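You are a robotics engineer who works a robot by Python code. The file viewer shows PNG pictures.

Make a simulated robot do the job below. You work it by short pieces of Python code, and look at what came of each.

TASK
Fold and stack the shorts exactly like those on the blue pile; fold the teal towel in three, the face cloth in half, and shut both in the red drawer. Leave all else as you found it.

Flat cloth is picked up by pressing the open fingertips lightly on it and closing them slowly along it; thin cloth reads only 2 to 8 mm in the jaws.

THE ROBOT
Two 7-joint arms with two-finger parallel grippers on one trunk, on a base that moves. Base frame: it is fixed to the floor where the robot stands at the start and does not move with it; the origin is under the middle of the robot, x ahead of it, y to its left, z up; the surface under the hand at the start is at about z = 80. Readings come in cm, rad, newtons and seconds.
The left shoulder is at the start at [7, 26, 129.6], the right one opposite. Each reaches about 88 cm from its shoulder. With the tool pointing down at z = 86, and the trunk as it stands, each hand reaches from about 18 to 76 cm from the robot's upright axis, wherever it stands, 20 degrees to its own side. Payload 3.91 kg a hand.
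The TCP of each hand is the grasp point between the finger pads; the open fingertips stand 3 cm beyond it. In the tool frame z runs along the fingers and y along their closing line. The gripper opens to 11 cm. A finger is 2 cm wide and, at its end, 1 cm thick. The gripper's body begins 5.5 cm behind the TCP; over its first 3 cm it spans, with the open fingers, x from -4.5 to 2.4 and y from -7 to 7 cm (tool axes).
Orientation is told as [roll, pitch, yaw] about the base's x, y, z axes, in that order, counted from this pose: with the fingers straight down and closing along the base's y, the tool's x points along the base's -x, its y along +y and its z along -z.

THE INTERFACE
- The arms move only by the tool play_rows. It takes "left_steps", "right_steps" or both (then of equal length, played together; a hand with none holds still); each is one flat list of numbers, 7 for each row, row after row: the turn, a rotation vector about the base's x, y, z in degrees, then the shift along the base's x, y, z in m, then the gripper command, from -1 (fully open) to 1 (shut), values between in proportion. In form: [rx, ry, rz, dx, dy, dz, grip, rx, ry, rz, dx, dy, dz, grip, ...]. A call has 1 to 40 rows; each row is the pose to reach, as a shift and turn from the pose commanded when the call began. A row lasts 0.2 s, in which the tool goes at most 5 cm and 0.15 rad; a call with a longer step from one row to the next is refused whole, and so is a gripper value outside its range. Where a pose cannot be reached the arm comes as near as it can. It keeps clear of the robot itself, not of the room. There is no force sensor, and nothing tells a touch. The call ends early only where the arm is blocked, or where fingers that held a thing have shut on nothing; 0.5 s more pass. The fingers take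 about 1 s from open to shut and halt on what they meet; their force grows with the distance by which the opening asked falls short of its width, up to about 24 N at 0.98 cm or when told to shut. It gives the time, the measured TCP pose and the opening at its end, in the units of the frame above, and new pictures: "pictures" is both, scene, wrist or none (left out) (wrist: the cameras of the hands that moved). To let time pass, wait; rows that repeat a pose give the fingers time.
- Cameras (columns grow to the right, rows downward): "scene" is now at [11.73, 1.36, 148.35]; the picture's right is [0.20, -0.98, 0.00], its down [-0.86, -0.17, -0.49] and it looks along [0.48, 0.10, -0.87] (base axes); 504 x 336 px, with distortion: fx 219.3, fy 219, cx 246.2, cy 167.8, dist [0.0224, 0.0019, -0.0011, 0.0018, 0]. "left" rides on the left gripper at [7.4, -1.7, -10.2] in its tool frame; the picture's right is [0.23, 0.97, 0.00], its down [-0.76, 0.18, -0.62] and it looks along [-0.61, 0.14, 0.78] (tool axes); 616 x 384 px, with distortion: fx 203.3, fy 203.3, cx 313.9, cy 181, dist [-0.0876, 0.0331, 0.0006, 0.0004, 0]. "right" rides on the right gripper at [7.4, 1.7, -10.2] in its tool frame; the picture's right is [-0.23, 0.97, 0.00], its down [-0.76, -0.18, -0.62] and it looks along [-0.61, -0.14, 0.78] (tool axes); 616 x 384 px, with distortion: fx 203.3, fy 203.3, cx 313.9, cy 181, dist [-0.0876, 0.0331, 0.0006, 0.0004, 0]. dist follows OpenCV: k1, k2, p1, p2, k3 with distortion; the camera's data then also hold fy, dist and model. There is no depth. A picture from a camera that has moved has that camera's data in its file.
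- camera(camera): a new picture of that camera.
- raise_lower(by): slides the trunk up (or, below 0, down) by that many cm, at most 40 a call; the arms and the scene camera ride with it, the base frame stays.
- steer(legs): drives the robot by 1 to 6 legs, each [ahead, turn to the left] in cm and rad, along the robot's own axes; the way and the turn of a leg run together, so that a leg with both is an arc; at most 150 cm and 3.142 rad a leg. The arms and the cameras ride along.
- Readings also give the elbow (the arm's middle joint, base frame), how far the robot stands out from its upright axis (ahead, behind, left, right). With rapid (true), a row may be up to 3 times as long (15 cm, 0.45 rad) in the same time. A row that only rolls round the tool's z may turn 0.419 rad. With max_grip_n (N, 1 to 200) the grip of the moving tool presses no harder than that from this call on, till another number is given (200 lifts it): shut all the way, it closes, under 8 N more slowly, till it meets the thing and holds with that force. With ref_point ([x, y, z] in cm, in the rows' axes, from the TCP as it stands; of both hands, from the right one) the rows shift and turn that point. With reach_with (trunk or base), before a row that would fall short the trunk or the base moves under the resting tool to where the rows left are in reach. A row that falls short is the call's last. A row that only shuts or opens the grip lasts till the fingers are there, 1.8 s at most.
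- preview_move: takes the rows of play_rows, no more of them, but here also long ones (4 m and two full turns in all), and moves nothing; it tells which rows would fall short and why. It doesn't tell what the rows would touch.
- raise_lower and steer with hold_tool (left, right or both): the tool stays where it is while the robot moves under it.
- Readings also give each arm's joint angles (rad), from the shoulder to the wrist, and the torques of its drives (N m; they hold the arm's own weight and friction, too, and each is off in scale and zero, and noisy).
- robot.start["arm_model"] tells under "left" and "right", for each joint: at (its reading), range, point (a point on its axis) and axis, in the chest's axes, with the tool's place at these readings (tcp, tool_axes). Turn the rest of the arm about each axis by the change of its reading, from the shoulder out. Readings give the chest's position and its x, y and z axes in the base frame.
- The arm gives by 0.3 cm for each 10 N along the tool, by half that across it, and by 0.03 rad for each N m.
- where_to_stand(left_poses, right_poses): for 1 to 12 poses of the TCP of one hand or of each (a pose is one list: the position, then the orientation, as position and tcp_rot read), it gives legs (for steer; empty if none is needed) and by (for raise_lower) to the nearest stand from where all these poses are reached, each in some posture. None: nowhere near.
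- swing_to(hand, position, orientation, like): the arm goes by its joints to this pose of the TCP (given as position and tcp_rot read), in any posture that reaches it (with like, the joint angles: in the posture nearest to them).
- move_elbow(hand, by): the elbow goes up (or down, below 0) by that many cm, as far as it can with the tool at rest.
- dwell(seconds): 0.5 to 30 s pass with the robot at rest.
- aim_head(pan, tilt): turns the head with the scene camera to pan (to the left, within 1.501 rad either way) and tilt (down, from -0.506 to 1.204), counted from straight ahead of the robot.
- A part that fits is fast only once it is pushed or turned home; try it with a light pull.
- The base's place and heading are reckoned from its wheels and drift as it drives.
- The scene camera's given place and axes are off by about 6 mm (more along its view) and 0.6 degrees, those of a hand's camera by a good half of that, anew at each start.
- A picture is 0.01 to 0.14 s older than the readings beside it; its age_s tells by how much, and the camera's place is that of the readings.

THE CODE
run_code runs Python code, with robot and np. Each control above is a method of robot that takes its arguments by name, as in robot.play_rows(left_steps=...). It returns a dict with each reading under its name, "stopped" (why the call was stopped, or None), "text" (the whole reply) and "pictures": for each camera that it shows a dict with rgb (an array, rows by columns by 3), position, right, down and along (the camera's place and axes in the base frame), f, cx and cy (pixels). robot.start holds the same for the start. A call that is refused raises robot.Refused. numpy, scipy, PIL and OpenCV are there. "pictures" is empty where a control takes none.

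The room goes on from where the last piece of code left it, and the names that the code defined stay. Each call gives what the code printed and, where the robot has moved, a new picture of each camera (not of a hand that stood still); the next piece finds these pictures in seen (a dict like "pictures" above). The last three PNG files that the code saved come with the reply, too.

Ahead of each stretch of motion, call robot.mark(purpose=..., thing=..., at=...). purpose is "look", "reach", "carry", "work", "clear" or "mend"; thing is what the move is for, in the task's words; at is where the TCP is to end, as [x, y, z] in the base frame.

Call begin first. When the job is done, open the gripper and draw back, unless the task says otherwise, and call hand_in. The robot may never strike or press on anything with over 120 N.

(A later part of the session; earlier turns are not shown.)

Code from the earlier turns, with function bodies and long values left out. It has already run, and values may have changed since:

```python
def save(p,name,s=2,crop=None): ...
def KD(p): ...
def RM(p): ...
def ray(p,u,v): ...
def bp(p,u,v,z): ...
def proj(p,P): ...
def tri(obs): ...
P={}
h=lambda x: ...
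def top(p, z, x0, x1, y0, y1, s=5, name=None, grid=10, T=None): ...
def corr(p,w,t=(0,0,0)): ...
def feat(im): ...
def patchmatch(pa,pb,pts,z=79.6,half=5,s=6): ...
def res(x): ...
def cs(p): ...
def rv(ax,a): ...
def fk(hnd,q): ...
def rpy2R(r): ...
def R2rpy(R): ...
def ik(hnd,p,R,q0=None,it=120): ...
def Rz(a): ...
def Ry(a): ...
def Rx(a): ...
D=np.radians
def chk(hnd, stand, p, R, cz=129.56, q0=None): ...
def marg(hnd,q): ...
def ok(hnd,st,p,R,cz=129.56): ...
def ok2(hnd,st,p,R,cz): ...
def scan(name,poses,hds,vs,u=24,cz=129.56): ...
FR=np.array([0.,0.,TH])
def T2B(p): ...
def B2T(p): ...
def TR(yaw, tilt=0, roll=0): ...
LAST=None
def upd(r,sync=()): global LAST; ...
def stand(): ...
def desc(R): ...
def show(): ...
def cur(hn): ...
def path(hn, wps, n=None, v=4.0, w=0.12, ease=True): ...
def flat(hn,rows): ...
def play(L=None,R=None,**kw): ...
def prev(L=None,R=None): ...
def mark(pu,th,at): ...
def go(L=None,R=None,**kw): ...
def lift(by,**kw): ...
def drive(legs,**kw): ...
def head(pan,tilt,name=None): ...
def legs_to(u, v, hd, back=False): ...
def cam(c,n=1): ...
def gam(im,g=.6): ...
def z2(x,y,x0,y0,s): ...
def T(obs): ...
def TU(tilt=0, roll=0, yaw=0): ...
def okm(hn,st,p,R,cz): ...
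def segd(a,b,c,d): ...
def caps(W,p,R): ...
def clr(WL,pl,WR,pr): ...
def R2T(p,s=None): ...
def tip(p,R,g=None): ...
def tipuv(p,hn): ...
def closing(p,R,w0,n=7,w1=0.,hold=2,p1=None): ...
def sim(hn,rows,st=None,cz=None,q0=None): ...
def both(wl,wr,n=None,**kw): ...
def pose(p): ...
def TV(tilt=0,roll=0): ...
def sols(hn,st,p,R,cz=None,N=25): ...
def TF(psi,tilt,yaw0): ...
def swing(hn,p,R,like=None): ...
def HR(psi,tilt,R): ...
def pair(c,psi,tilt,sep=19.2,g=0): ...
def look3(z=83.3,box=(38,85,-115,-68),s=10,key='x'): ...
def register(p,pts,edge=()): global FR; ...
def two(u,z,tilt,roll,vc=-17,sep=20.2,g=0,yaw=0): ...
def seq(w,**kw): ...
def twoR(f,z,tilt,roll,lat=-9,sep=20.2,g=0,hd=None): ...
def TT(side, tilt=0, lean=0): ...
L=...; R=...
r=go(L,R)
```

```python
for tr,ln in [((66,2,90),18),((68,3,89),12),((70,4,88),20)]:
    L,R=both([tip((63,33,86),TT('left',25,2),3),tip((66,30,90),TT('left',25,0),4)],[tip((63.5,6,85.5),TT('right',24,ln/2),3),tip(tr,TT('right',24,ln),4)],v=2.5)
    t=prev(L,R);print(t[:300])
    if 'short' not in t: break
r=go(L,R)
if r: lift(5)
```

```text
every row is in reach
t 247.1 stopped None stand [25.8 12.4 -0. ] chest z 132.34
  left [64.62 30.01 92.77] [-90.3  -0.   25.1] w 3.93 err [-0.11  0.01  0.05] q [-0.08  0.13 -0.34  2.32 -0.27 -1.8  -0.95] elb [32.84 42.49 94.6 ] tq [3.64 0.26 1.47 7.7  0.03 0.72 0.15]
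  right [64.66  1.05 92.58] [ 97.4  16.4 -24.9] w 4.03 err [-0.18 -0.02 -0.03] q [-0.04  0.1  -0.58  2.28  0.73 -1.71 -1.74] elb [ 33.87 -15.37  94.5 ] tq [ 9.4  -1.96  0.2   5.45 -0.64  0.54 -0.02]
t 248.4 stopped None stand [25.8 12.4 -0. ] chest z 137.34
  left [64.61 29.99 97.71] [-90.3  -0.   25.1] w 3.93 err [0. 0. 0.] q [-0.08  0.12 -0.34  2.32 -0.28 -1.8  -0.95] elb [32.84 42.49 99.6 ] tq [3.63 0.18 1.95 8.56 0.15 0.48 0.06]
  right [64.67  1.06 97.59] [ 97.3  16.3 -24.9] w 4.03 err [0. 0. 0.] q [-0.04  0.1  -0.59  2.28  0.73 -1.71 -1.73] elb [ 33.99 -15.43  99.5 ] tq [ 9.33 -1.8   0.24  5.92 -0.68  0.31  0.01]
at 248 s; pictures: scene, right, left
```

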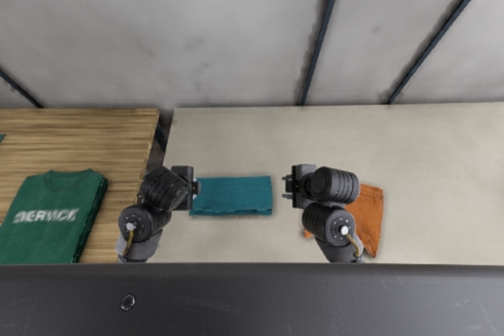

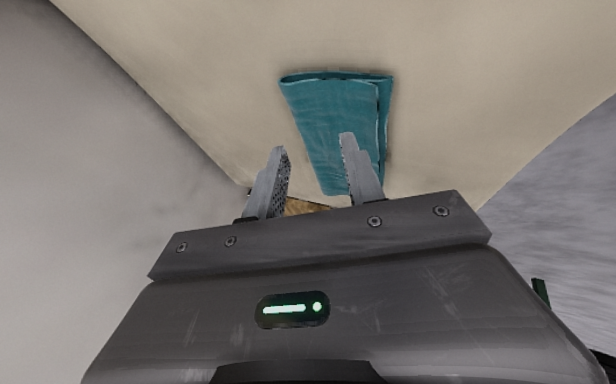

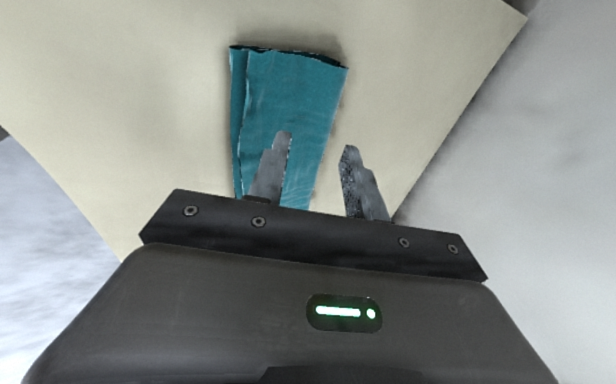

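```python
mark('reach','face cloth',(50,-26,88))
r=drive([[0,D(-40)]])
look3(z=80.6,box=(40,85,-42,3),s=10,key='36')
```

```text
t 250.8 stopped None stand [ 26.   12.9 -39.6] chest z 137.34
  left [66.72  1.35 97.69] [-129.7   -0.    25.1] w 3.93 err [0. 0. 0.] q [-0.08  0.12 -0.34  2.32 -0.28 -1.8  -0.95] elb [50.13 31.2  99.6 ] tq [ 2.84 -0.19  1.91  8.34  0.14  0.63  0.1 ]
  right [ 48.33 -20.99  97.56] [ 57.8  16.3 -24.9] w 4.03 err [0. 0. 0.] q [-0.04  0.1  -0.58  2.28  0.73 -1.71 -1.73] elb [ 14.17 -14.1   99.5 ] tq [ 9.42 -1.81  0.28  5.55 -0.67  0.44  0.  ]
at 251 s; pictures: scene, right, left, a.png
```

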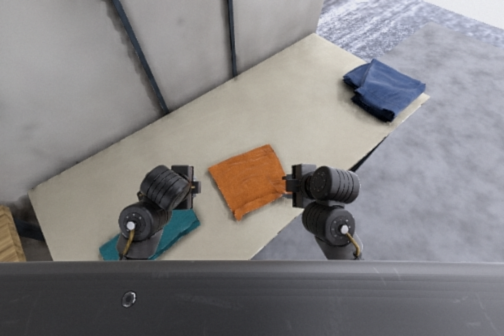

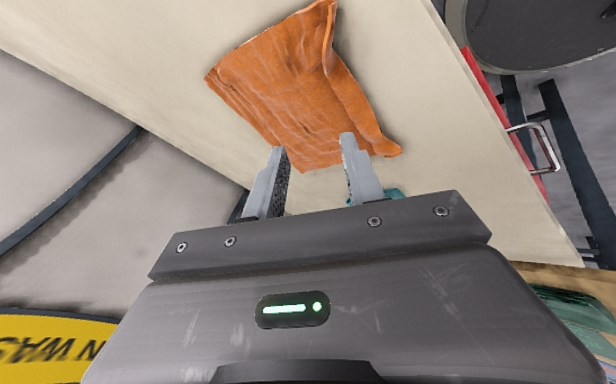

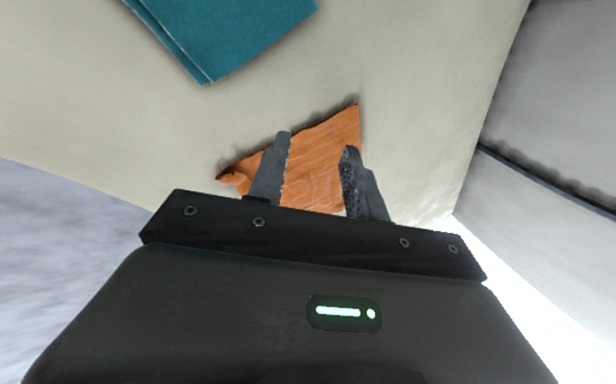

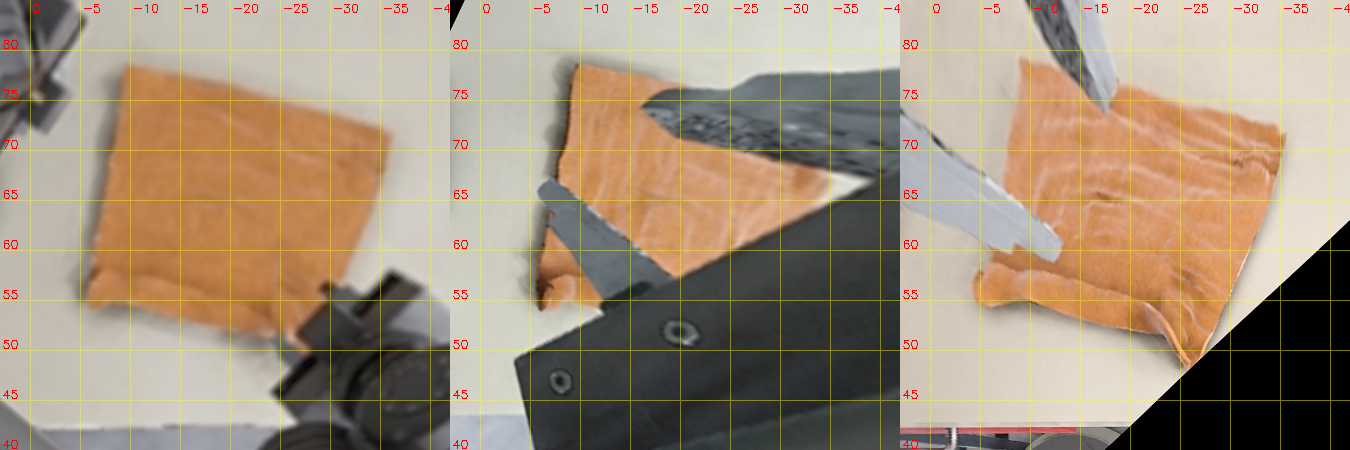

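```python
P['l36']=cam('left',5);P['r36']=cam('right',5)
save(gam(P['r36']['rgb'][0:170,280:420],.8),'a.png',6);save(gam(P['l36']['rgb'][145:205,200:280],.7),'b.png',10)
T([(P['l36'],216,179),(P['r36'],401,153)])
```

```text
[54.4  -5.48 81.6 ] [array([-0.8,  0.1]), array([-0.7, -0.1])]
at 251 s; pictures: a.png, b.png
```

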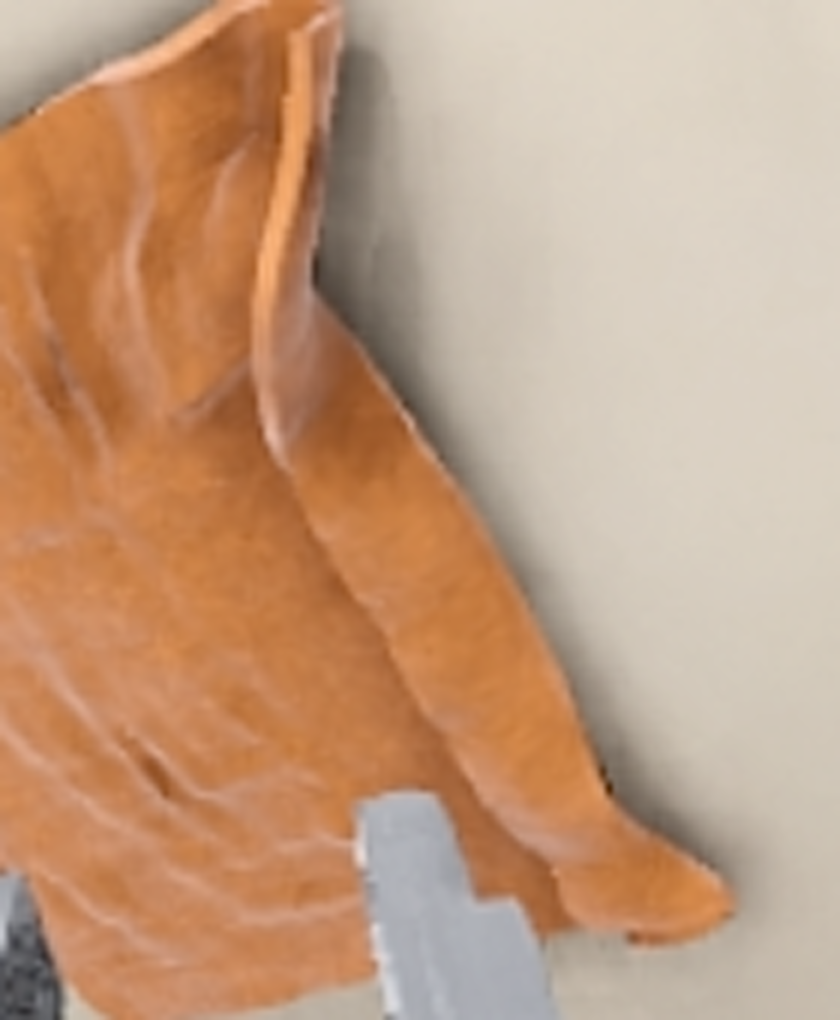

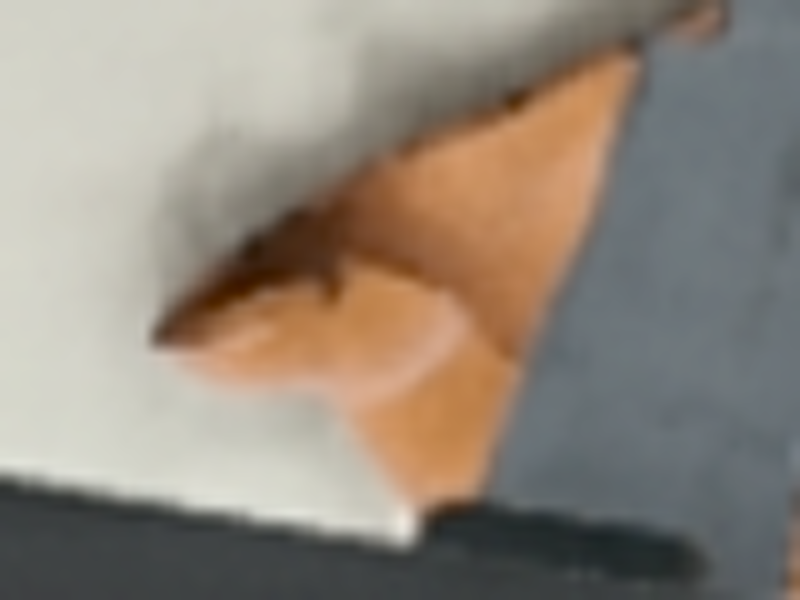

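```python
mark('reach','face cloth',(70.5,-33.8,83))
r=drive([[0,D(7)]])
def TC(side,yaw,tilt=0,lean=0): return Rz(D(yaw))@TT(side,tilt,lean)
YW=-14.2
n_=np.array([np.cos(D(YW)),np.sin(D(YW)),0]);t_=np.array([-n_[1],n_[0],0])
cl=np.array([78.5,-9.5,0])-1.6*n_-1.6*t_;cr=np.array([71.8,-36,0])-1.6*n_+1.6*t_;print(cl,cr)
L,R=both([tip(cl+[0,0,85.5],TC('left',YW,5,2),4.2)],[tip(cr+[0,0,85.5],TC('right',YW,5,2),4.2)])
r=go(L,R)
if r: look3(z=80.3,box=(55,85,-42,3),s=10,key='37')
```

```text
t 252.3 stopped None stand [ 25.6  13.  -32.5] chest z 137.34
  left [67.87  6.49 97.69] [-122.8    0.1   25.1] w 3.93 err [0. 0. 0.] q [-0.08  0.12 -0.34  2.32 -0.28 -1.8  -0.95] elb [47.71 34.02 99.6 ] tq [3.39 0.37 1.86 7.9  0.17 0.68 0.12]
  right [ 52.31 -18.    97.55] [ 64.8  16.3 -24.9] w 4.03 err [0. 0. 0.] q [-0.04  0.1  -0.58  2.28  0.74 -1.71 -1.74] elb [ 17.55 -15.27  99.5 ] tq [ 8.88 -1.99  0.2   5.63 -0.67  0.45  0.02]
[ 76.56 -10.66   0.  ] [ 70.64 -34.06   0.  ]
t 254.5 stopped None stand [ 25.6  13.  -32.5] chest z 137.34
  left [ 76.24 -10.53  88.57] [-104.6    1.8    5.2] w 4.24 err [-0.09 -0.04  0.08] q [ 0.42 -0.14 -0.34  1.33 -0.16 -1.68 -0.73] elb [ 57.41  16.06 104.5 ] tq [12.23 -4.02  1.17  9.   -0.14  0.38  0.11]
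  right [ 70.37 -34.12  88.48] [76.1  2.2 -5.1] w 4.03 err [ 0.01 -0.02 -0.01] q [ 0.62 -0.17 -0.13  1.    0.48 -1.55 -2.18] elb [ 41.61 -20.24 108.8 ] tq [27.86 -3.82 -0.68  6.42 -0.18  0.16  0.01]
at 255 s; pictures: scene, right, left, a.png
```

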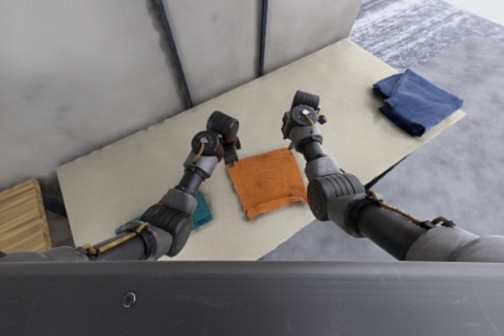

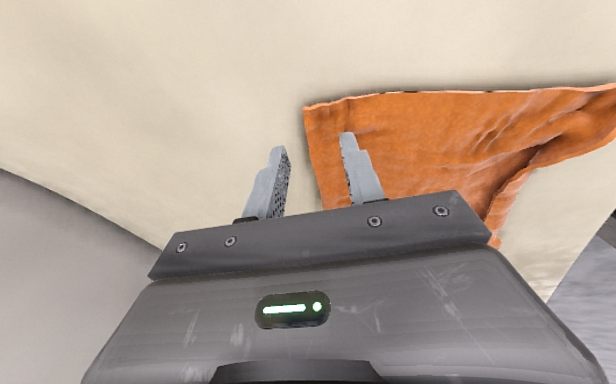

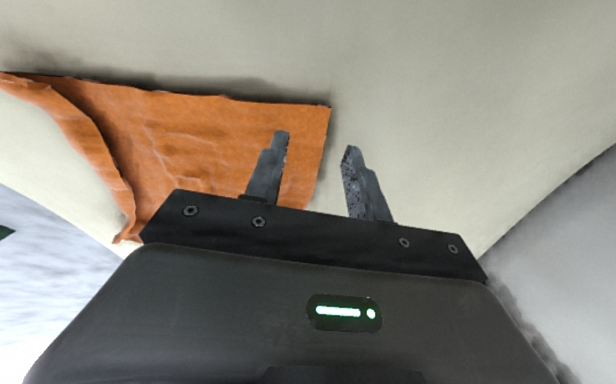

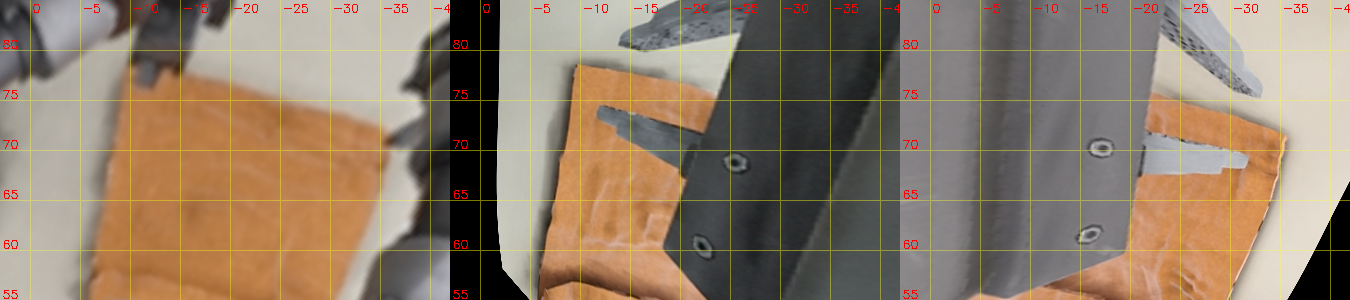

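```python
cl=np.array([78.5,-9.5,0])-1.6*n_-1.6*t_;cr=np.array([71.4,-35.5,0])-1.6*n_+1.6*t_
RL=TC('left',YW,0,2);RR=TC('right',YW,0,2)
pl=cl+[0,0,80.0];pr=cr+[0,0,80.0]
L,R=both([tip(cl+[0,0,82.5],RL,4.2),tip(pl,RL,4.2)],[tip(cr+[0,0,82.5],RR,4.2),tip(pr,RR,4.2)],v=1.8)
r=go(L,R)
if r:
    mark('work','face cloth',cr+[0,0,83])
    r=go(closing(pl,RL,4.2,n=6,hold=1,p1=np.add(pl,(0,0,-.08))),closing(pr,RR,4.2,n=6,hold=1,p1=np.add(pr,(0,0,-.08))))
SEP=np.linalg.norm(cl-cr);print(SEP)
```

```text
t 256.1 stopped None stand [ 25.6  13.  -32.5] chest z 137.42
  left [ 76.55 -10.64  83.35] [-104.4    1.9   -0.1] w 4.21 err [-0.03 -0.09  0.35] q [ 0.47 -0.17 -0.27  1.07 -0.17 -1.54 -0.77] elb [ 58.28  14.55 105.6 ] tq [10.84 -4.29  0.98  5.88 -0.19  0.37  0.11]
  right [ 70.21 -33.67  83.29] [76.  2.  0.] w 4.03 err [-0.   -0.01  0.29] q [ 0.72 -0.2  -0.04  0.65  0.43 -1.36 -2.15] elb [ 44.31 -20.9  111.5 ] tq [25.87 -4.72 -0.52  4.39 -0.26  0.26  0.01]
t 260.7 stopped None stand [ 25.6  13.  -32.5] chest z 137.4
  left [ 76.48 -10.62  83.35] [-104.2    1.8    0.3] w 0.57 err [-0.1  -0.07  0.43] q [ 0.46 -0.17 -0.28  1.07 -0.16 -1.54 -0.77] elb [ 58.25  14.64 105.5 ] tq [10.12 -3.81  0.86  5.73 -0.18  0.38  0.14]
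  right [ 70.27 -33.68  83.27] [76.   1.7 -0.2] w 0.52 err [ 0.05 -0.02  0.35] q [ 0.72 -0.2  -0.04  0.64  0.43 -1.36 -2.15] elb [ 44.31 -20.89 111.4 ] tq [24.76 -4.19 -0.73  4.21 -0.19 -0.05 -0.02]
23.752631983911094
at 261 s; pictures: scene, right, left
```

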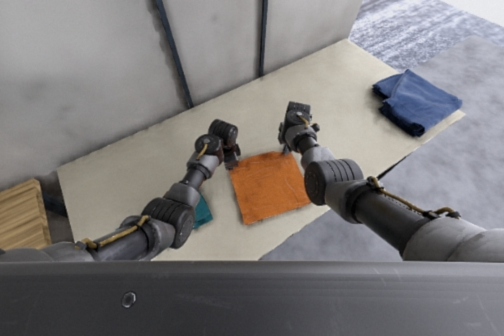

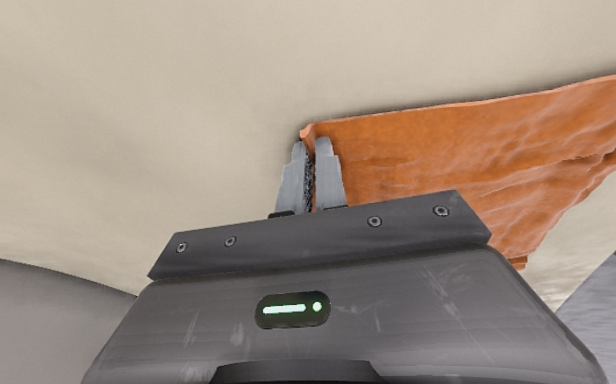

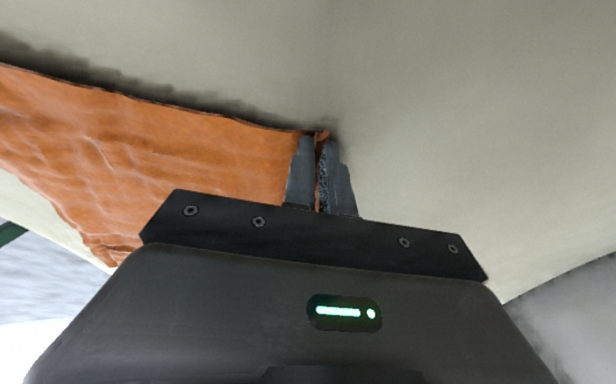

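```python
look3(z=80.3,box=(40,85,-42,3),s=10,key='38');save(gam(P['s38']['rgb'][140:235,215:325],.8),'b.png',8)
```

```text
at 261 s; pictures: a.png, b.png
```

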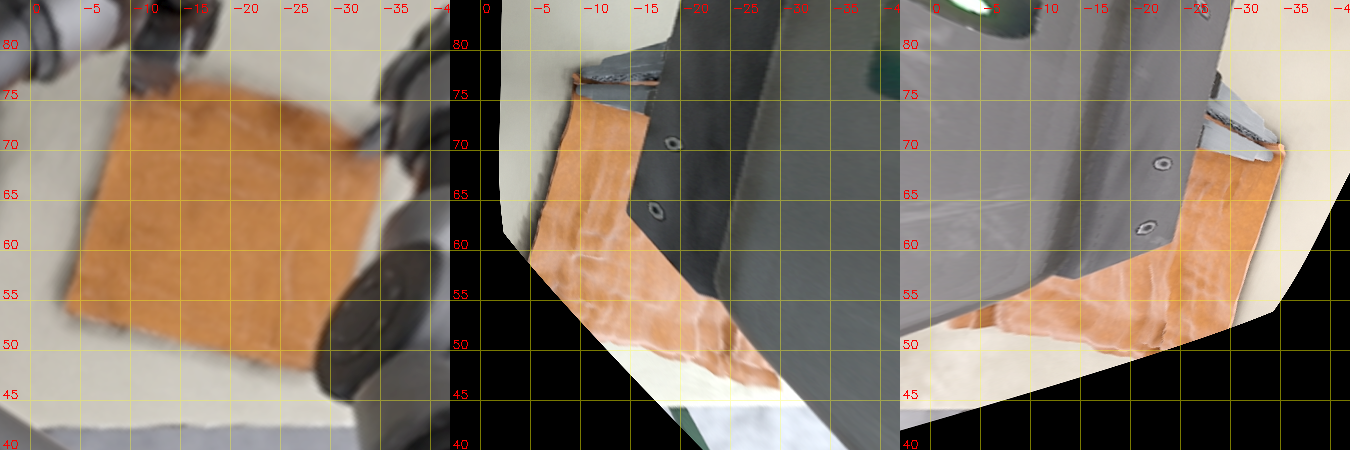

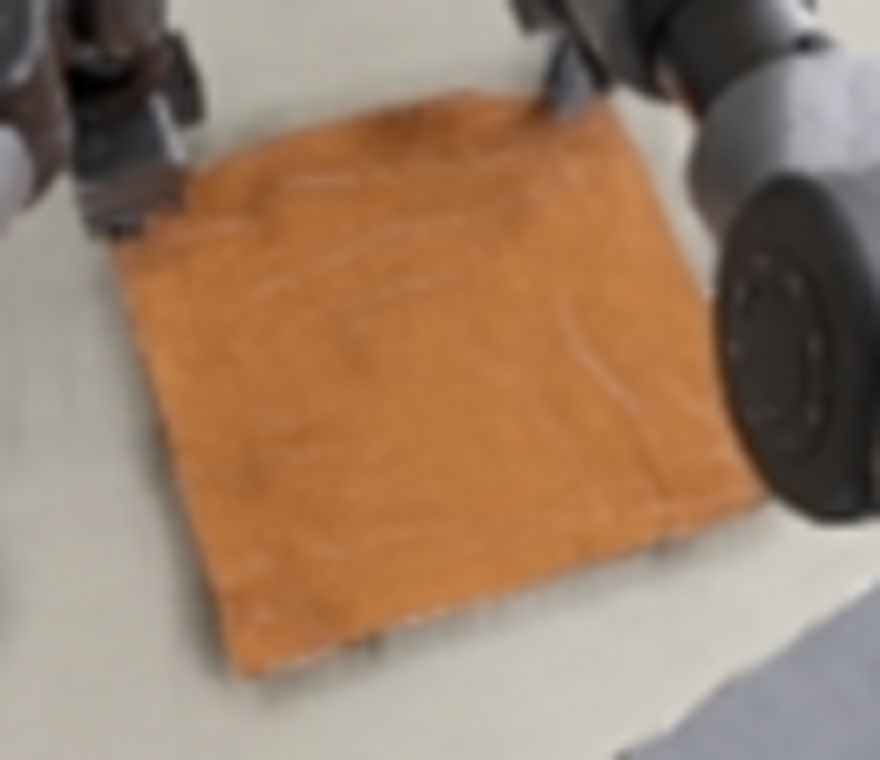

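```python
el=np.array([53.5,-3.5,0])+2.9*n_-1.6*t_;er=np.array([47,-29.3,0])+2.9*n_+1.6*t_;print(el,er,np.linalg.norm(el-er))
wp=[(.07,84.6,5),(.3,88.6,13),(.58,89.2,21),(.83,86.3,26),(.98,82.8,28)]
ok_=False
for ln in (2,10,16):
    L,R=both([tip(cl+(el-cl)*f+[0,0,z],TC('left',YW,t,2+(ln-2)*f),0) for f,z,t in wp],[tip(cr+(er-cr)*f+[0,0,z],TC('right',YW,t,2-4*f),0) for f,z,t in wp],v=2.2)
    L2=L+[tip(el-4*n_+[0,0,82.4],TC('left',YW,22,ln),0),tip(el-4*n_+[0,0,86],TC('left',YW,22,ln),0)]
    t=prev(L2,R);print(ln,t[:200])
    if 'short' not in t: ok_=True;break
LN=ln
mark('work','face cloth',er+[0,0,85])
if ok_:
    r=go(L,R);look3(z=80.5,box=(40,85,-42,3),s=10,key='39')
```

```text
[55.92 -5.76  0.  ] [ 50.2  -28.46   0.  ] 23.4062042324841
2 left hand would fall short: row 19 (row 19: the arm would meet the robot's body; short by 0.9 cm and 0.0 rad; another posture of the arm reaches the last pose; with reach_with the robot looks for a pl
10 every row is in reach
t 265.4 stopped None stand [ 25.6  13.  -32.5] chest z 137.29
  left [55.12 -5.05 85.45] [-108.9    8.7   28.4] w 0.44 err [ 0.01 -0.03  0.04] q [ 0.52  0.24 -1.6   1.84 -0.14 -1.59  0.45] elb [ 64.56  25.94 104.7 ] tq [ 7.62 -2.12  5.81  8.18  0.34  0.06  0.06]
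  right [ 49.23 -28.08  85.44] [ 75.   -1.7 -27.9] w 0.47 err [-0.04  0.04 -0.01] q [-0.2  -0.14  0.15  1.96 -0.35 -1.28 -1.72] elb [16.57 -6.48 99.9 ] tq [ 7.67 -1.79 -0.96  6.84 -0.24  0.54  0.01]
at 266 s; pictures: scene, right, left, a.png
```

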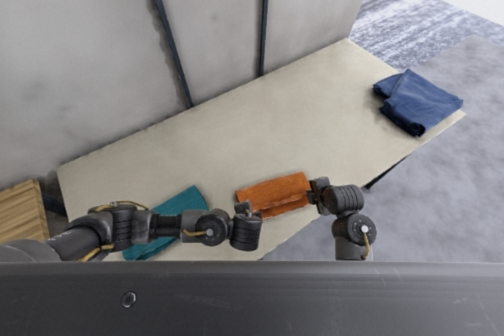

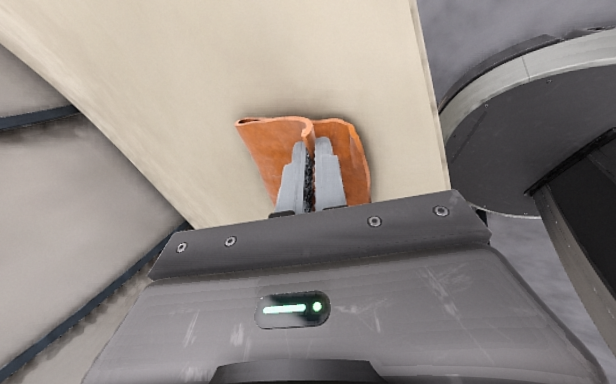

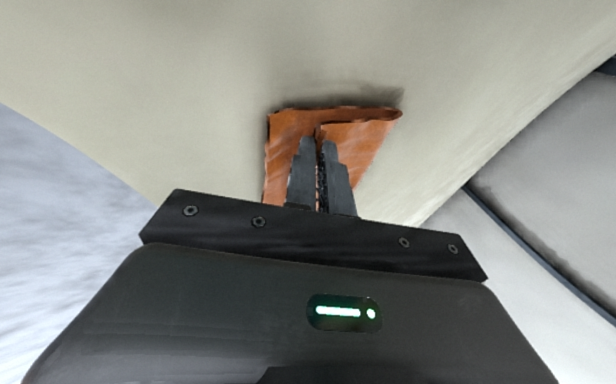

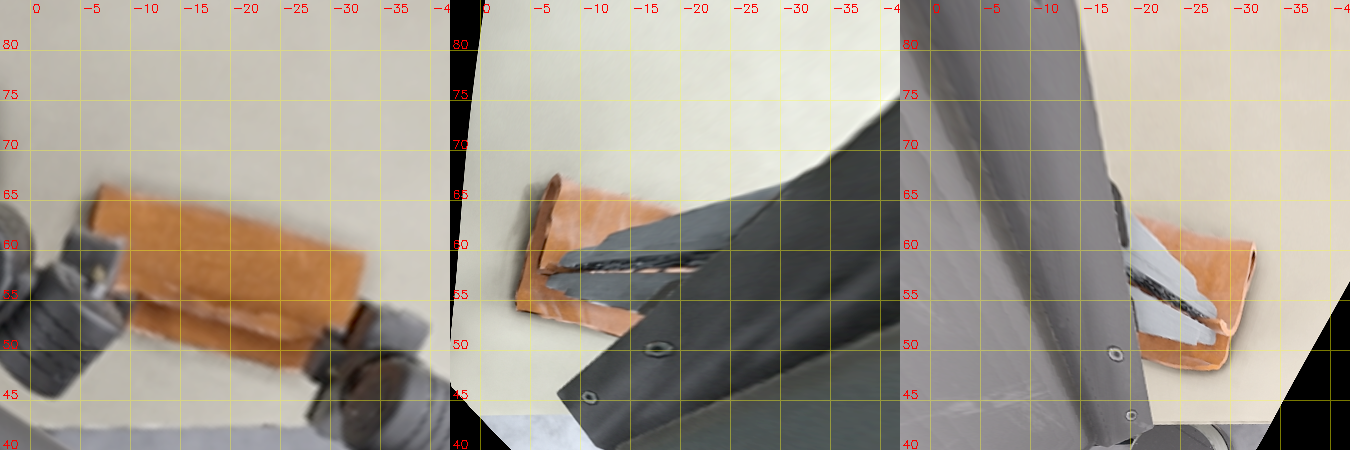

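```python
el2=el+0.1*n_+0.4*t_;er2=er+0.5*n_+0.1*t_
RL=TC('left',YW,28,10);RR=TC('right',YW,28,-2)
L,R=both([tip(el2+[0,0,82.0],RL,0)],[tip(er2+[0,0,82.0],RR,0)],v=1.5);r=go(L,R)
mark('clear','face cloth',er+[0,0,92])
play([tip(el2+[0,0,82.2],RL,2.4)],[tip(er2+[0,0,82.2],RR,2.4)])
L,R=both([tip(el2-3.5*n_+[0,0,82.4],TC('left',YW,24,12),2.6),tip(el2-3*n_+[0,0,86],TC('left',YW,24,16),3),tip((60,2,91),TC('left',YW,26,18),4)],[tip(er2-3.5*n_+[0,0,82.4],TC('right',YW,24,-2),2.6),tip(er2-3*n_+[0,0,86],TC('right',YW,24,0),3),tip((53,-29,91),TC('right',YW,26,0),4)],v=2.5)
r=go(L,R);look3(z=80.6,box=(40,85,-42,3),s=10,key='40')
```

```text
t 266.4 stopped None stand [ 25.6  13.  -32.5] chest z 137.29
  left [54.82 -4.59 84.58] [-108.9    8.6   28.4] w 0.44 err [-0.08 -0.03 -0.03] q [ 0.53  0.24 -1.64  1.83 -0.13 -1.57  0.48] elb [ 64.88  25.93 104.9 ] tq [ 7.8  -1.75  5.59  7.73  0.49  0.21  0.17]
  right [ 49.37 -28.07  84.62] [ 75.   -1.7 -28. ] w 0.47 err [-0.   -0.03 -0.03] q [-0.2  -0.11  0.12  1.93 -0.32 -1.25 -1.72] elb [16.02 -7.06 99.8 ] tq [ 6.36 -1.43 -1.    6.55 -0.02  0.73 -0.01]
t 271.5 stopped None stand [ 25.6  13.  -32.5] chest z 137.33
  left [59.    3.12 93.63] [-112.3   16.1   26.9] w 3.95 err [-0.02 -0.09  0.07] q [ 0.41  0.56 -1.42  2.28  0.   -1.55  0.16] elb [ 67.01  38.27 106.7 ] tq [5.12 3.57 5.39 8.05 0.34 0.41 0.22]
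  right [ 51.68 -28.74  93.7 ] [ 75.7  -0.1 -26. ] w 3.93 err [-0.04 -0.06  0.  ] q [ 0.57  0.65 -0.89  2.07 -1.45 -0.99  0.6 ] elb [ 22.28 -40.69 111.9 ] tq [18.93  5.02  4.59  3.55  0.99 -0.45 -0.08]
at 271 s; pictures: scene, right, left, a.png
```

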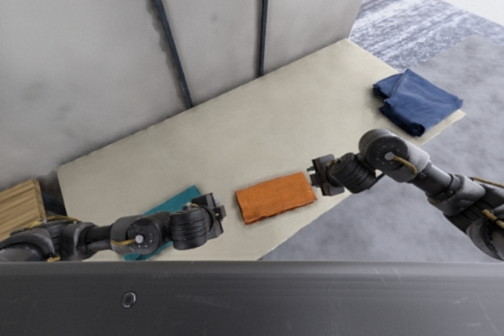

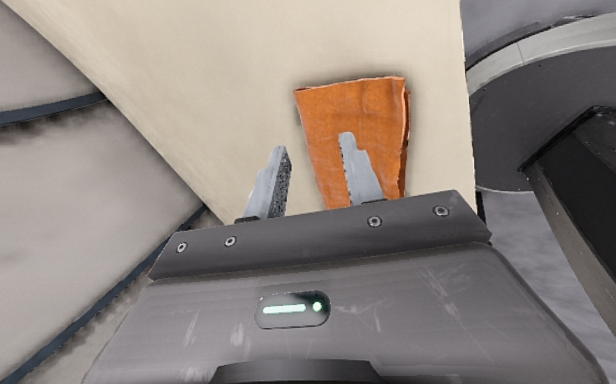

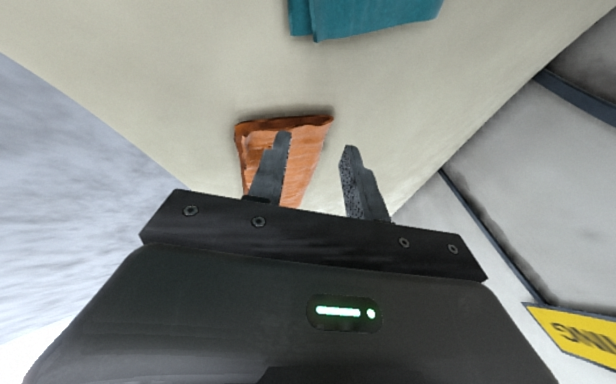

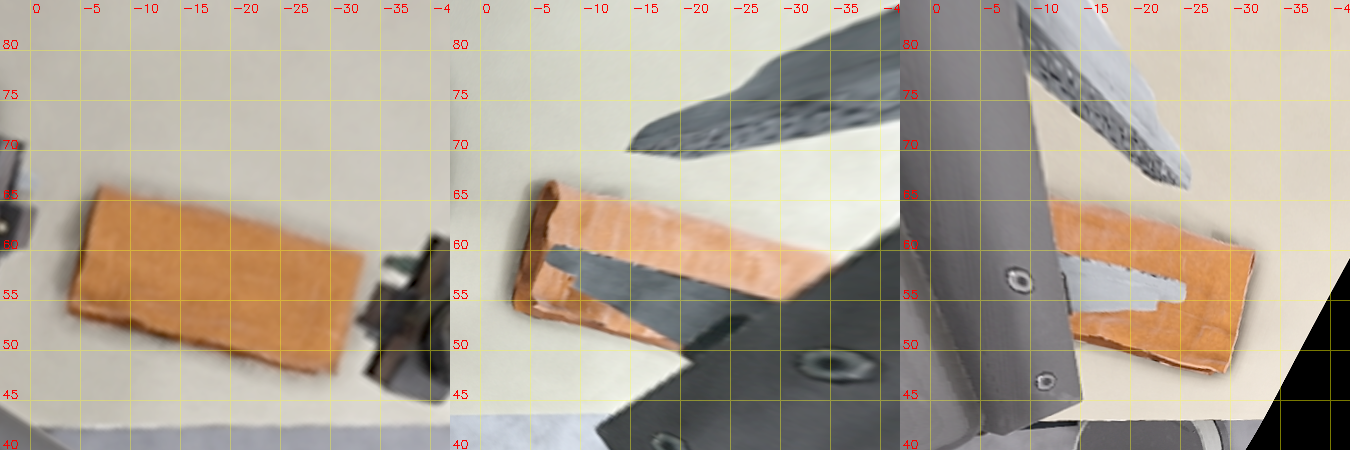

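```python
mark('reach','red drawer',(39,16,69))
r=drive([[0,D(36.5)],[-28,0]])
p=head(0.05,1.1,'s41');P['s41']=cam('scene',3);P['l41']=cam('left',2);P['r41']=cam('right',2)
top(P['s41'],80,20,125,-60,60,8,'a.png',T=T2B,grid=10)
```

```text
t 275.8 stopped None stand [-2.3 11.4  3.5] chest z 137.34
  left [30.24 22.83 93.61] [-76.3  16.1  26.8] w 3.95 err [0. 0. 0.] q [ 0.41  0.56 -1.42  2.28  0.   -1.55  0.15] elb [ 15.95  55.89 106.7 ] tq [5.14 3.57 5.39 7.92 0.47 0.48 0.1 ]
  right [42.99 -7.23 93.66] [111.6  -0.1 -26. ] w 3.93 err [0. 0. 0.] q [ 0.57  0.65 -0.89  2.07 -1.44 -0.99  0.6 ] elb [ 26.08 -34.22 111.8 ] tq [19.1   5.24  4.59  3.68  0.8  -0.26 -0.05]
at 277 s; pictures: scene, right, left, a.png
```

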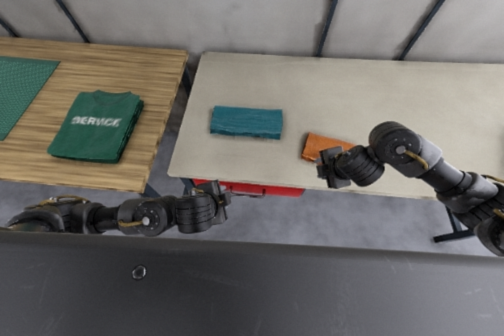

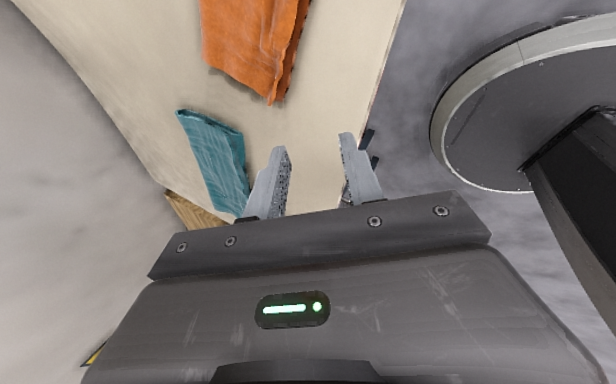

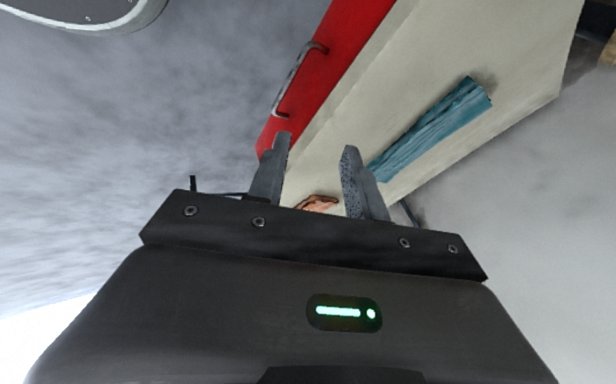

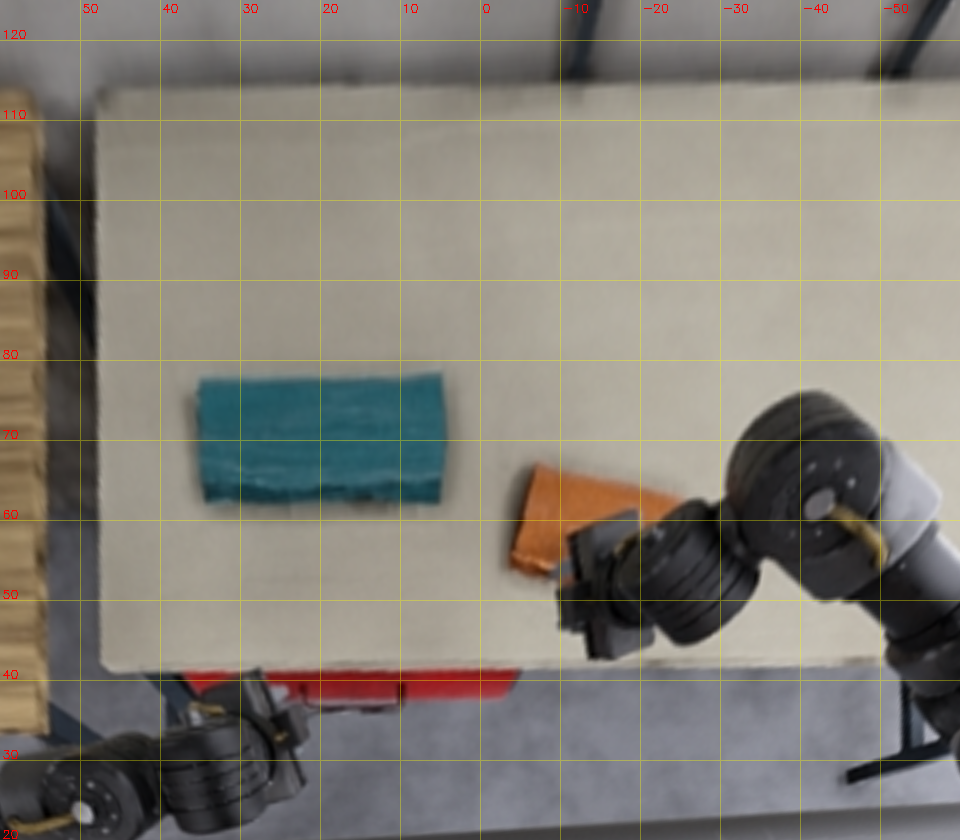

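```python
RH=TT('left',60,0)
L=path('left',[tip((31,19,80),TT('left',48,6),5),tip((34.5,16.5,72.5),RH,5)])
r=go(L=L)
if r:
    P['l42']=cam('left',3);save(np.hstack([P['l41']['rgb'][20:230,230:400],P['l42']['rgb'][20:230,230:400]]),'a.png',4)
```

```text
NOT PLAYED: left hand would fall short: row 8, 9 (row 8: joint 3 at its end (1 is at the shoulder); short by 0.4 cm and 0.0 rad; another posture of the arm reaches the last pose; with reach_with the robot looks for a place from which the rows are in reach)
at 277 s; pictures: scene
```

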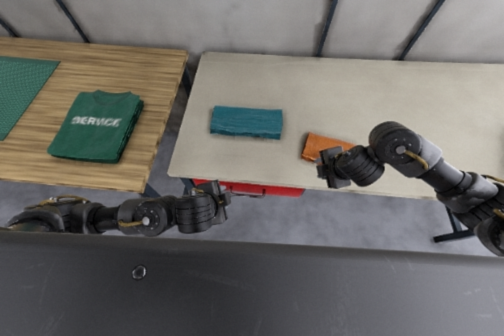

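```python
for tl in (50,60):
  for ln in (0,12,25):
    RH=TT('left',tl,ln)
    L=path('left',[tip((31,21,80),TT('left',42,16),5),tip((34.5,18,73),RH,5),tip((41.3,16,68),RH,5),tip((20,16,68),RH,5)])
    a=sim('left',L);print(tl,ln,len(L),prev(L=L)[:160],a[-1][:2])
```

```text
50 0 21 left hand would fall short: row 5, 6, 7, 8, 9, 11 (row 5: joint 3, 5 at its end (1 is at the shoulder); short by 0.7 cm and 0.035 rad; another posture of the ar (array([ 0.22, -0.07, -2.55,  0.94,  1.38, -1.22, -0.37]), np.float64(0.0))
50 12 20 left hand would fall short: row 5, 6, 7, 8, 9, 10, 11, 12, 13, 14, 15, 16, 17, 18, 19, 20 (row 5: joint 3, 5 at its end (1 is at the shoulder); short by 0.4 cm  (array([ 0.27,  0.04, -2.55,  1.07,  1.34, -0.98, -0.32]), np.float64(0.0))
50 25 20 left hand would fall short: row 6, 7, 8, 9, 10, 11, 12, 13, 14, 15, 16, 17, 18, 19, 20 (row 6: joint 3, 5 at its end (1 is at the shoulder); short by 2.6 cm and (array([ 0.51, -0.15, -2.55,  1.41, -1.45, -1.95,  2.33]), np.float64(6.4))
60 0 22 left hand would fall short: row 5, 6, 7, 8, 9, 10, 11, 12, 13, 14, 15, 16, 17, 18, 19, 20, 21, 22 (row 5: joint 3 at its end (1 is at the shoulder); short by 1. (array([ 0.07, -0.13, -2.55,  0.58,  1.38, -1.09, -0.28]), np.float64(0.0))
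60 12 21 left hand would fall short: row 5, 6, 7, 8, 9, 10, 11, 12, 13, 14, 15, 16, 17, 18, 19, 20, 21 (row 5: joint 3, 5 at its end (1 is at the shoulder); short by 0.5 (array([ 0.12, -0.02, -2.55,  0.74,  1.4 , -0.87, -0.29]), np.float64(0.0))
60 25 21 left hand would fall short: row 5, 6, 7, 8, 9, 10, 11, 12, 13, 14, 15, 16, 17, 18, 19, 20, 21 (row 5: joint 3, 5 at its end (1 is at the shoulder); short by 0.8 (array([ 0.46, -0.17, -2.55,  1.28, -1.45, -1.99,  2.3 ]), np.float64(5.9))
at 277 s; pictures: scene
```

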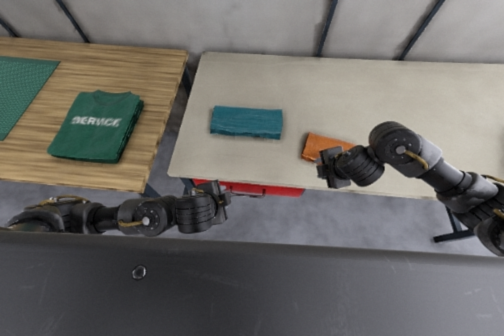

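```python
RH=TT('left',55,8)
pg=tip((32,17,75),RH,5)
s=stand();cz=LAST['chest position'][2]
for q0 in ([-.4,0,-.3,1.6,0,-.3,-1.2],[-.2,.2,-.8,1.5,.3,-.5,-1.],[-.5,-.1,0,1.7,-.3,-.3,-1.4]):
    q,ep,er,W=chk('left',s,pg[0],pg[1],cz,np.array(q0));print(q,ep,er,W[3])
    rows=[tip((u,16,z),RH,5) for u,z in [(36,72),(41.3,68),(35,68),(28,68),(21,68),(14,68)]]
    for a in sim('left',rows,q0=q)[1::2]: print('     ',a[0],a[1],a[3][3],a[3][5])
q,ep,er,W=chk('left',s,pg[0],pg[1],cz,np.array([-.4,0,-.3,1.6,0,-.3,-1.2]))
qc=np.array(LAST['left_joint angles'])
for t in np.linspace(0,1,6):
    x,Rr,_,_=fk('left',qc+(q-qc)*t);print(Rz(s[2])@(x+3*Rr[:,2])+[s[0],s[1],cz])
```

```text
[-0.45 -0.12 -0.48  1.53  0.31 -0.14 -1.68] 0.0 0.0 [-10.47  31.   102.53]
      [-0.12 -0.2  -0.4   1.    0.25  0.03 -1.57] 0.0 [  1.98  29.   100.42] [23.45 19.06 80.5 ]
      [-0.41 -0.15 -0.46  1.2   0.29  0.13 -1.61] 0.0 [ -8.91  30.05 102.16] [10.15 19.06 80.51]
      [-0.65 -0.11 -0.5   1.19  0.33  0.37 -1.6 ] 0.0 [-16.91  30.71 105.85] [-3.85 19.06 80.51]
[-0.26  0.11 -0.96  1.49  0.71 -0.27 -1.36] 0.0 0.0 [ -4.93  38.92 100.26]
      [-0.   -0.05 -0.88  0.95  0.54 -0.1  -1.16] 0.0 [ 5.13 33.67 99.66] [23.45 19.06 80.49]
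      [-0.26  0.02 -0.96  1.13  0.7  -0.02 -1.22] 0.0 [ -4.74  35.57 100.26] [10.15 19.07 80.51]
      [-0.48  0.03 -1.02  1.1   0.83  0.19 -1.2 ] 0.0 [-12.85  35.35 102.97] [-3.85 19.07 80.51]
[-0.52 -0.31 -0.17  1.54  0.02 -0.11 -1.9 ] 0.0 0.0 [-11.35  24.7  104.75]
      [-0.15 -0.32 -0.09  1.02  0.04  0.06 -1.85] 0.0 [  1.38  25.48 101.46] [23.45 19.06 80.5 ]
      [-0.46 -0.29 -0.14  1.21  0.    0.16 -1.87] 0.0 [ -9.57  25.61 103.67] [10.15 19.06 80.51]
      [-0.7  -0.25 -0.17  1.21 -0.03  0.39 -1.88] 0.0 [-17.48  26.6  107.44] [-3.84 19.06 80.51]
[31.71 22.57 91.09]
[33.59 14.72 89.61]
[36.06 10.17 88.39]
[37.95  9.51 85.83]
[37.26 12.25 81.14]
[32. 17. 75.]
at 277 s; pictures: none, as the robot has not moved
```

```python
pg=tip((28,17.5,78),RH,5)
q,ep,er,W=chk('left',s,pg[0],pg[1],cz,np.array([-.4,0,-.5,1.6,0.3,-.3,-1.5]));print(q,ep)
swing('left',pg[0],pg[1],q)
r=go(L=path('left',[tip((35.5,16.8,72.2),RH,5)],v=3))
if r:
    P['l42']=cam('left',3);save(np.hstack([P['l41']['rgb'][20:230,230:400],P['l42']['rgb'][20:230,230:400]]),'a.png',4)
```

```text
[-0.54 -0.03 -0.6   1.68  0.42 -0.18 -1.67] 0.0
t 279.4 stopped None stand [-2.3 11.4  3.5] chest z 137.35
  left [25.58 17.92 79.69] [-96.5   4.3  55.4] w 3.95 err [0. 0. 0.] q [-0.54 -0.02 -0.62  1.68  0.44 -0.18 -1.67] elb [-13.98  33.93 103.6 ] tq [-5.95 -3.74 -1.97  8.67 -0.33  1.03  0.13]
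  right [42.91 -7.23 93.7 ] [111.6  -0.1 -26. ] w 3.93 err [-0.08 -0.    0.04] q [ 0.57  0.65 -0.89  2.07 -1.44 -0.99  0.59] elb [ 26.08 -34.22 111.8 ] tq [18.66  5.81  4.66  3.67  0.9  -0.33 -0.05]
t 280.9 stopped None stand [-2.3 11.4  3.5] chest z 137.35
  left [33.06 17.16 73.9 ] [-96.3   4.6  55.1] w 5.04 err [-0.   -0.05 -0.  ] q [-0.3  -0.09 -0.56  1.35  0.37 -0.12 -1.55] elb [ -5.4   32.12 100.7 ] tq [-0.94 -4.81 -0.96  8.22 -0.32  1.08  0.08]
  right [42.9  -7.25 93.71] [111.6  -0.1 -26. ] w 3.93 err [-0.09 -0.02  0.05] q [ 0.57  0.65 -0.89  2.07 -1.44 -0.99  0.59] elb [ 26.08 -34.22 111.8 ] tq [18.58  5.56  4.63  3.76  0.91 -0.33 -0.06]
at 281 s; pictures: scene, left, a.png
```

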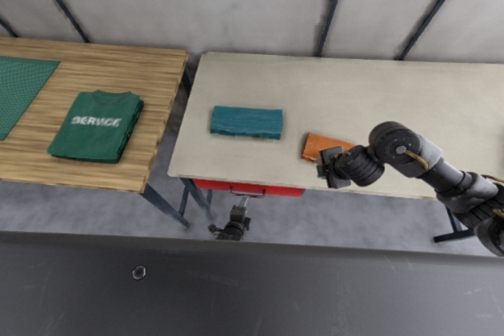

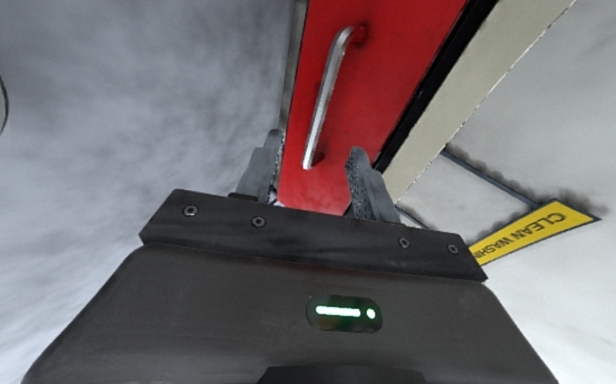

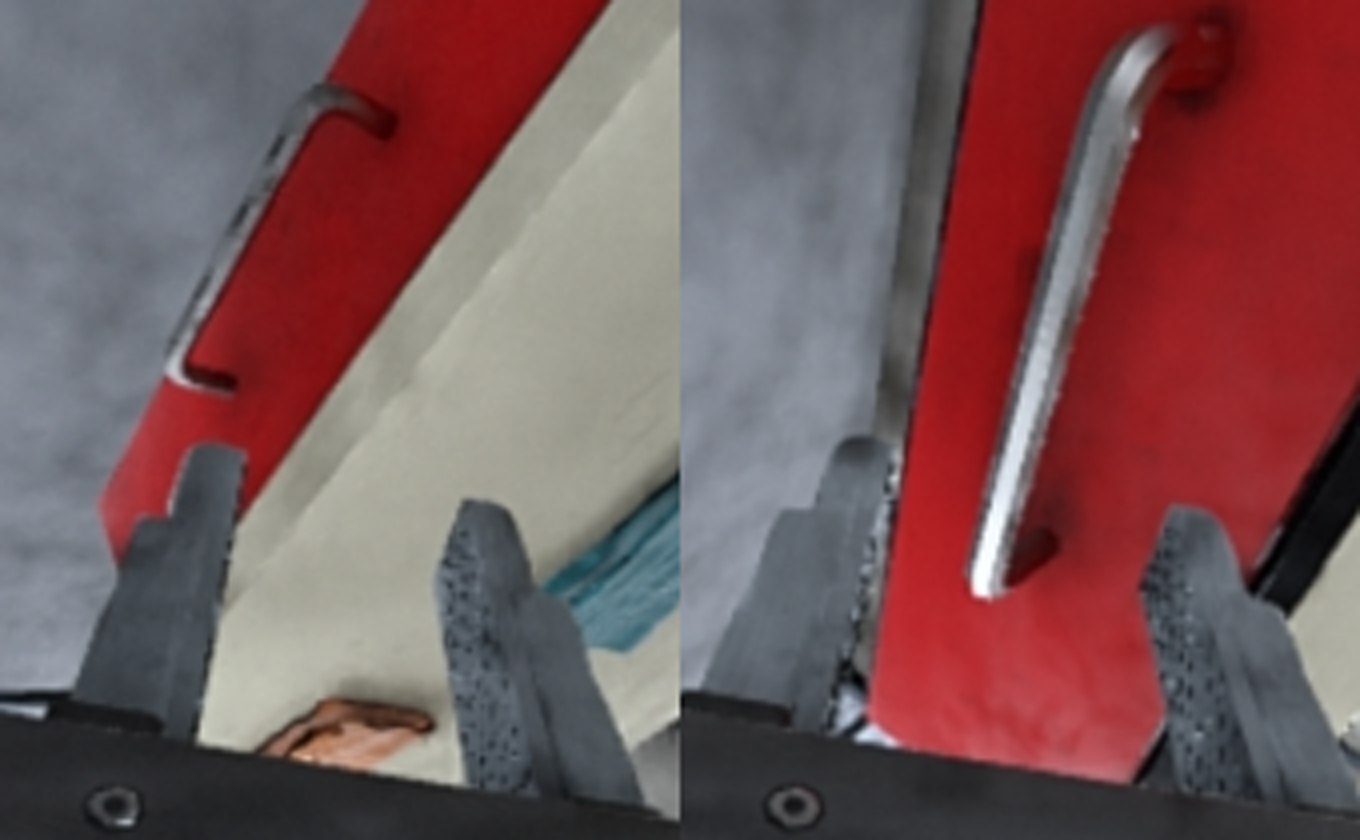

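```python
f1=lambda x,y:z2(x,y,230,20,4);f2=lambda x,y:z2(x-680,y,230,20,4)
T([(P['l41'],*f1(177,368)),(P['l42'],*f2(988,585))])
T([(P['l41'],*f1(318,100)),(P['l42'],*f2(1135,60))])
T([(P['l41'],*f1(232,383)),(P['l42'],*f2(1045,545))])
T([(P['l41'],*f1(385,123)),(P['l42'],*f2(1212,55))])
T([(P['l41'],*f1(100,500)),(P['l42'],*f2(870,720))])
# bar as the crossing of two planes
def plane(p,a,b):
    o,d1=ray(p,*a);_,d2=ray(p,*b);n=np.cross(d1,d2);return n/np.linalg.norm(n),o
n1,o1=plane(P['l41'],f1(195,325),f1(280,157));n2,o2=plane(P['l42'],f2(1003,520),f2(1098,170))
for v in (12,16,20):
    a=T2B([0,v,0]);e=Rz(FR[2])@[0,1,0];print(B2T(np.linalg.solve([n1,n2,e],[n1@o1,n2@o2,e@a])))
```

```text
[40.49 10.19 69.56] [array([-0.6,  0.3]), array([ 0.5, -0.9])]
[40.29 23.41 69.6 ] [array([ 0.1, -0.2]), array([-0.1,  0.5])]
[43.65 10.03 69.48] [array([-0.7,  0.4]), array([ 0.6, -1.1])]
[43.4  23.7  69.61] [array([-0.5,  0.9]), array([ 0.4, -2.1])]
[43.5  -4.51 63.93] [array([-0.5,  0.1]), array([ 0.5, -0.5])]
[40.4  12.   69.48]
[40.24 16.   69.54]
[40.07 20.   69.6 ]
at 281 s; pictures: none, as the robot has not moved
```

```python
bar=np.array([40.25,16.7,69.55]);ax=RH[:,2]
g0=bar+1.6*ax
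L=path('left',[tip(bar-2*ax,RH,3.2),tip(g0,RH,3.0)],v=2)
r=go(L=L)
if r:
    mark('work','red drawer',(12,16.5,70))
    r=go(L=[tip(g0,RH,0)])
    print(prev(L=path('left',[tip(g0-[26,0.3,0],RH,0)],v=2)))
```

```text
t 282.5 stopped None stand [-2.3 11.4  3.5] chest z 137.35
  left [39.13 16.86 70.35] [-96.7   5.   55.4] w 3.12 err [ 0.01 -0.04  0.  ] q [-0.11 -0.14 -0.51  1.04  0.32 -0.02 -1.47] elb [  2.09  30.83 100.  ] tq [ 2.03 -5.69 -0.48  7.78 -0.02  1.02  0.14]
  right [42.9  -7.24 93.71] [111.6  -0.1 -26. ] w 3.93 err [-0.09 -0.01  0.05] q [ 0.57  0.65 -0.89  2.07 -1.44 -0.99  0.59] elb [ 26.08 -34.22 111.8 ] tq [18.93  5.59  4.61  3.75  0.87 -0.33 -0.04]
t 283.4 stopped None stand [-2.3 11.4  3.5] chest z 137.34
  left [38.92 16.87 70.04] [-96.7   5.   54.9] w 1.17 err [-0.2  -0.03 -0.31] q [-0.11 -0.14 -0.51  1.03  0.31 -0.02 -1.47] elb [  2.09  30.83 100.  ] tq [ 5.98 -6.74 -0.02 11.2   0.31  2.68  0.16]
  right [42.91 -7.25 93.71] [111.6  -0.1 -26. ] w 3.93 err [-0.08 -0.02  0.05] q [ 0.57  0.65 -0.89  2.07 -1.45 -0.99  0.6 ] elb [ 26.08 -34.22 111.8 ] tq [18.94  5.63  4.59  3.67  0.95 -0.37 -0.07]
left hand would fall short: row 14, 15, 16 (row 14: the arm would meet the robot's body; short by 0.8 cm and 0.0 rad; no clear posture reaches the last pose from here; it does with the base -10.0 cm ahead and 0.0 to the left; it does with the tool turned by [-0.175, -0.14, -0.14] rad about the base axes; with reach_with the robot looks for a place from which the rows are in reach)
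at 283 s; pictures: scene, left
```

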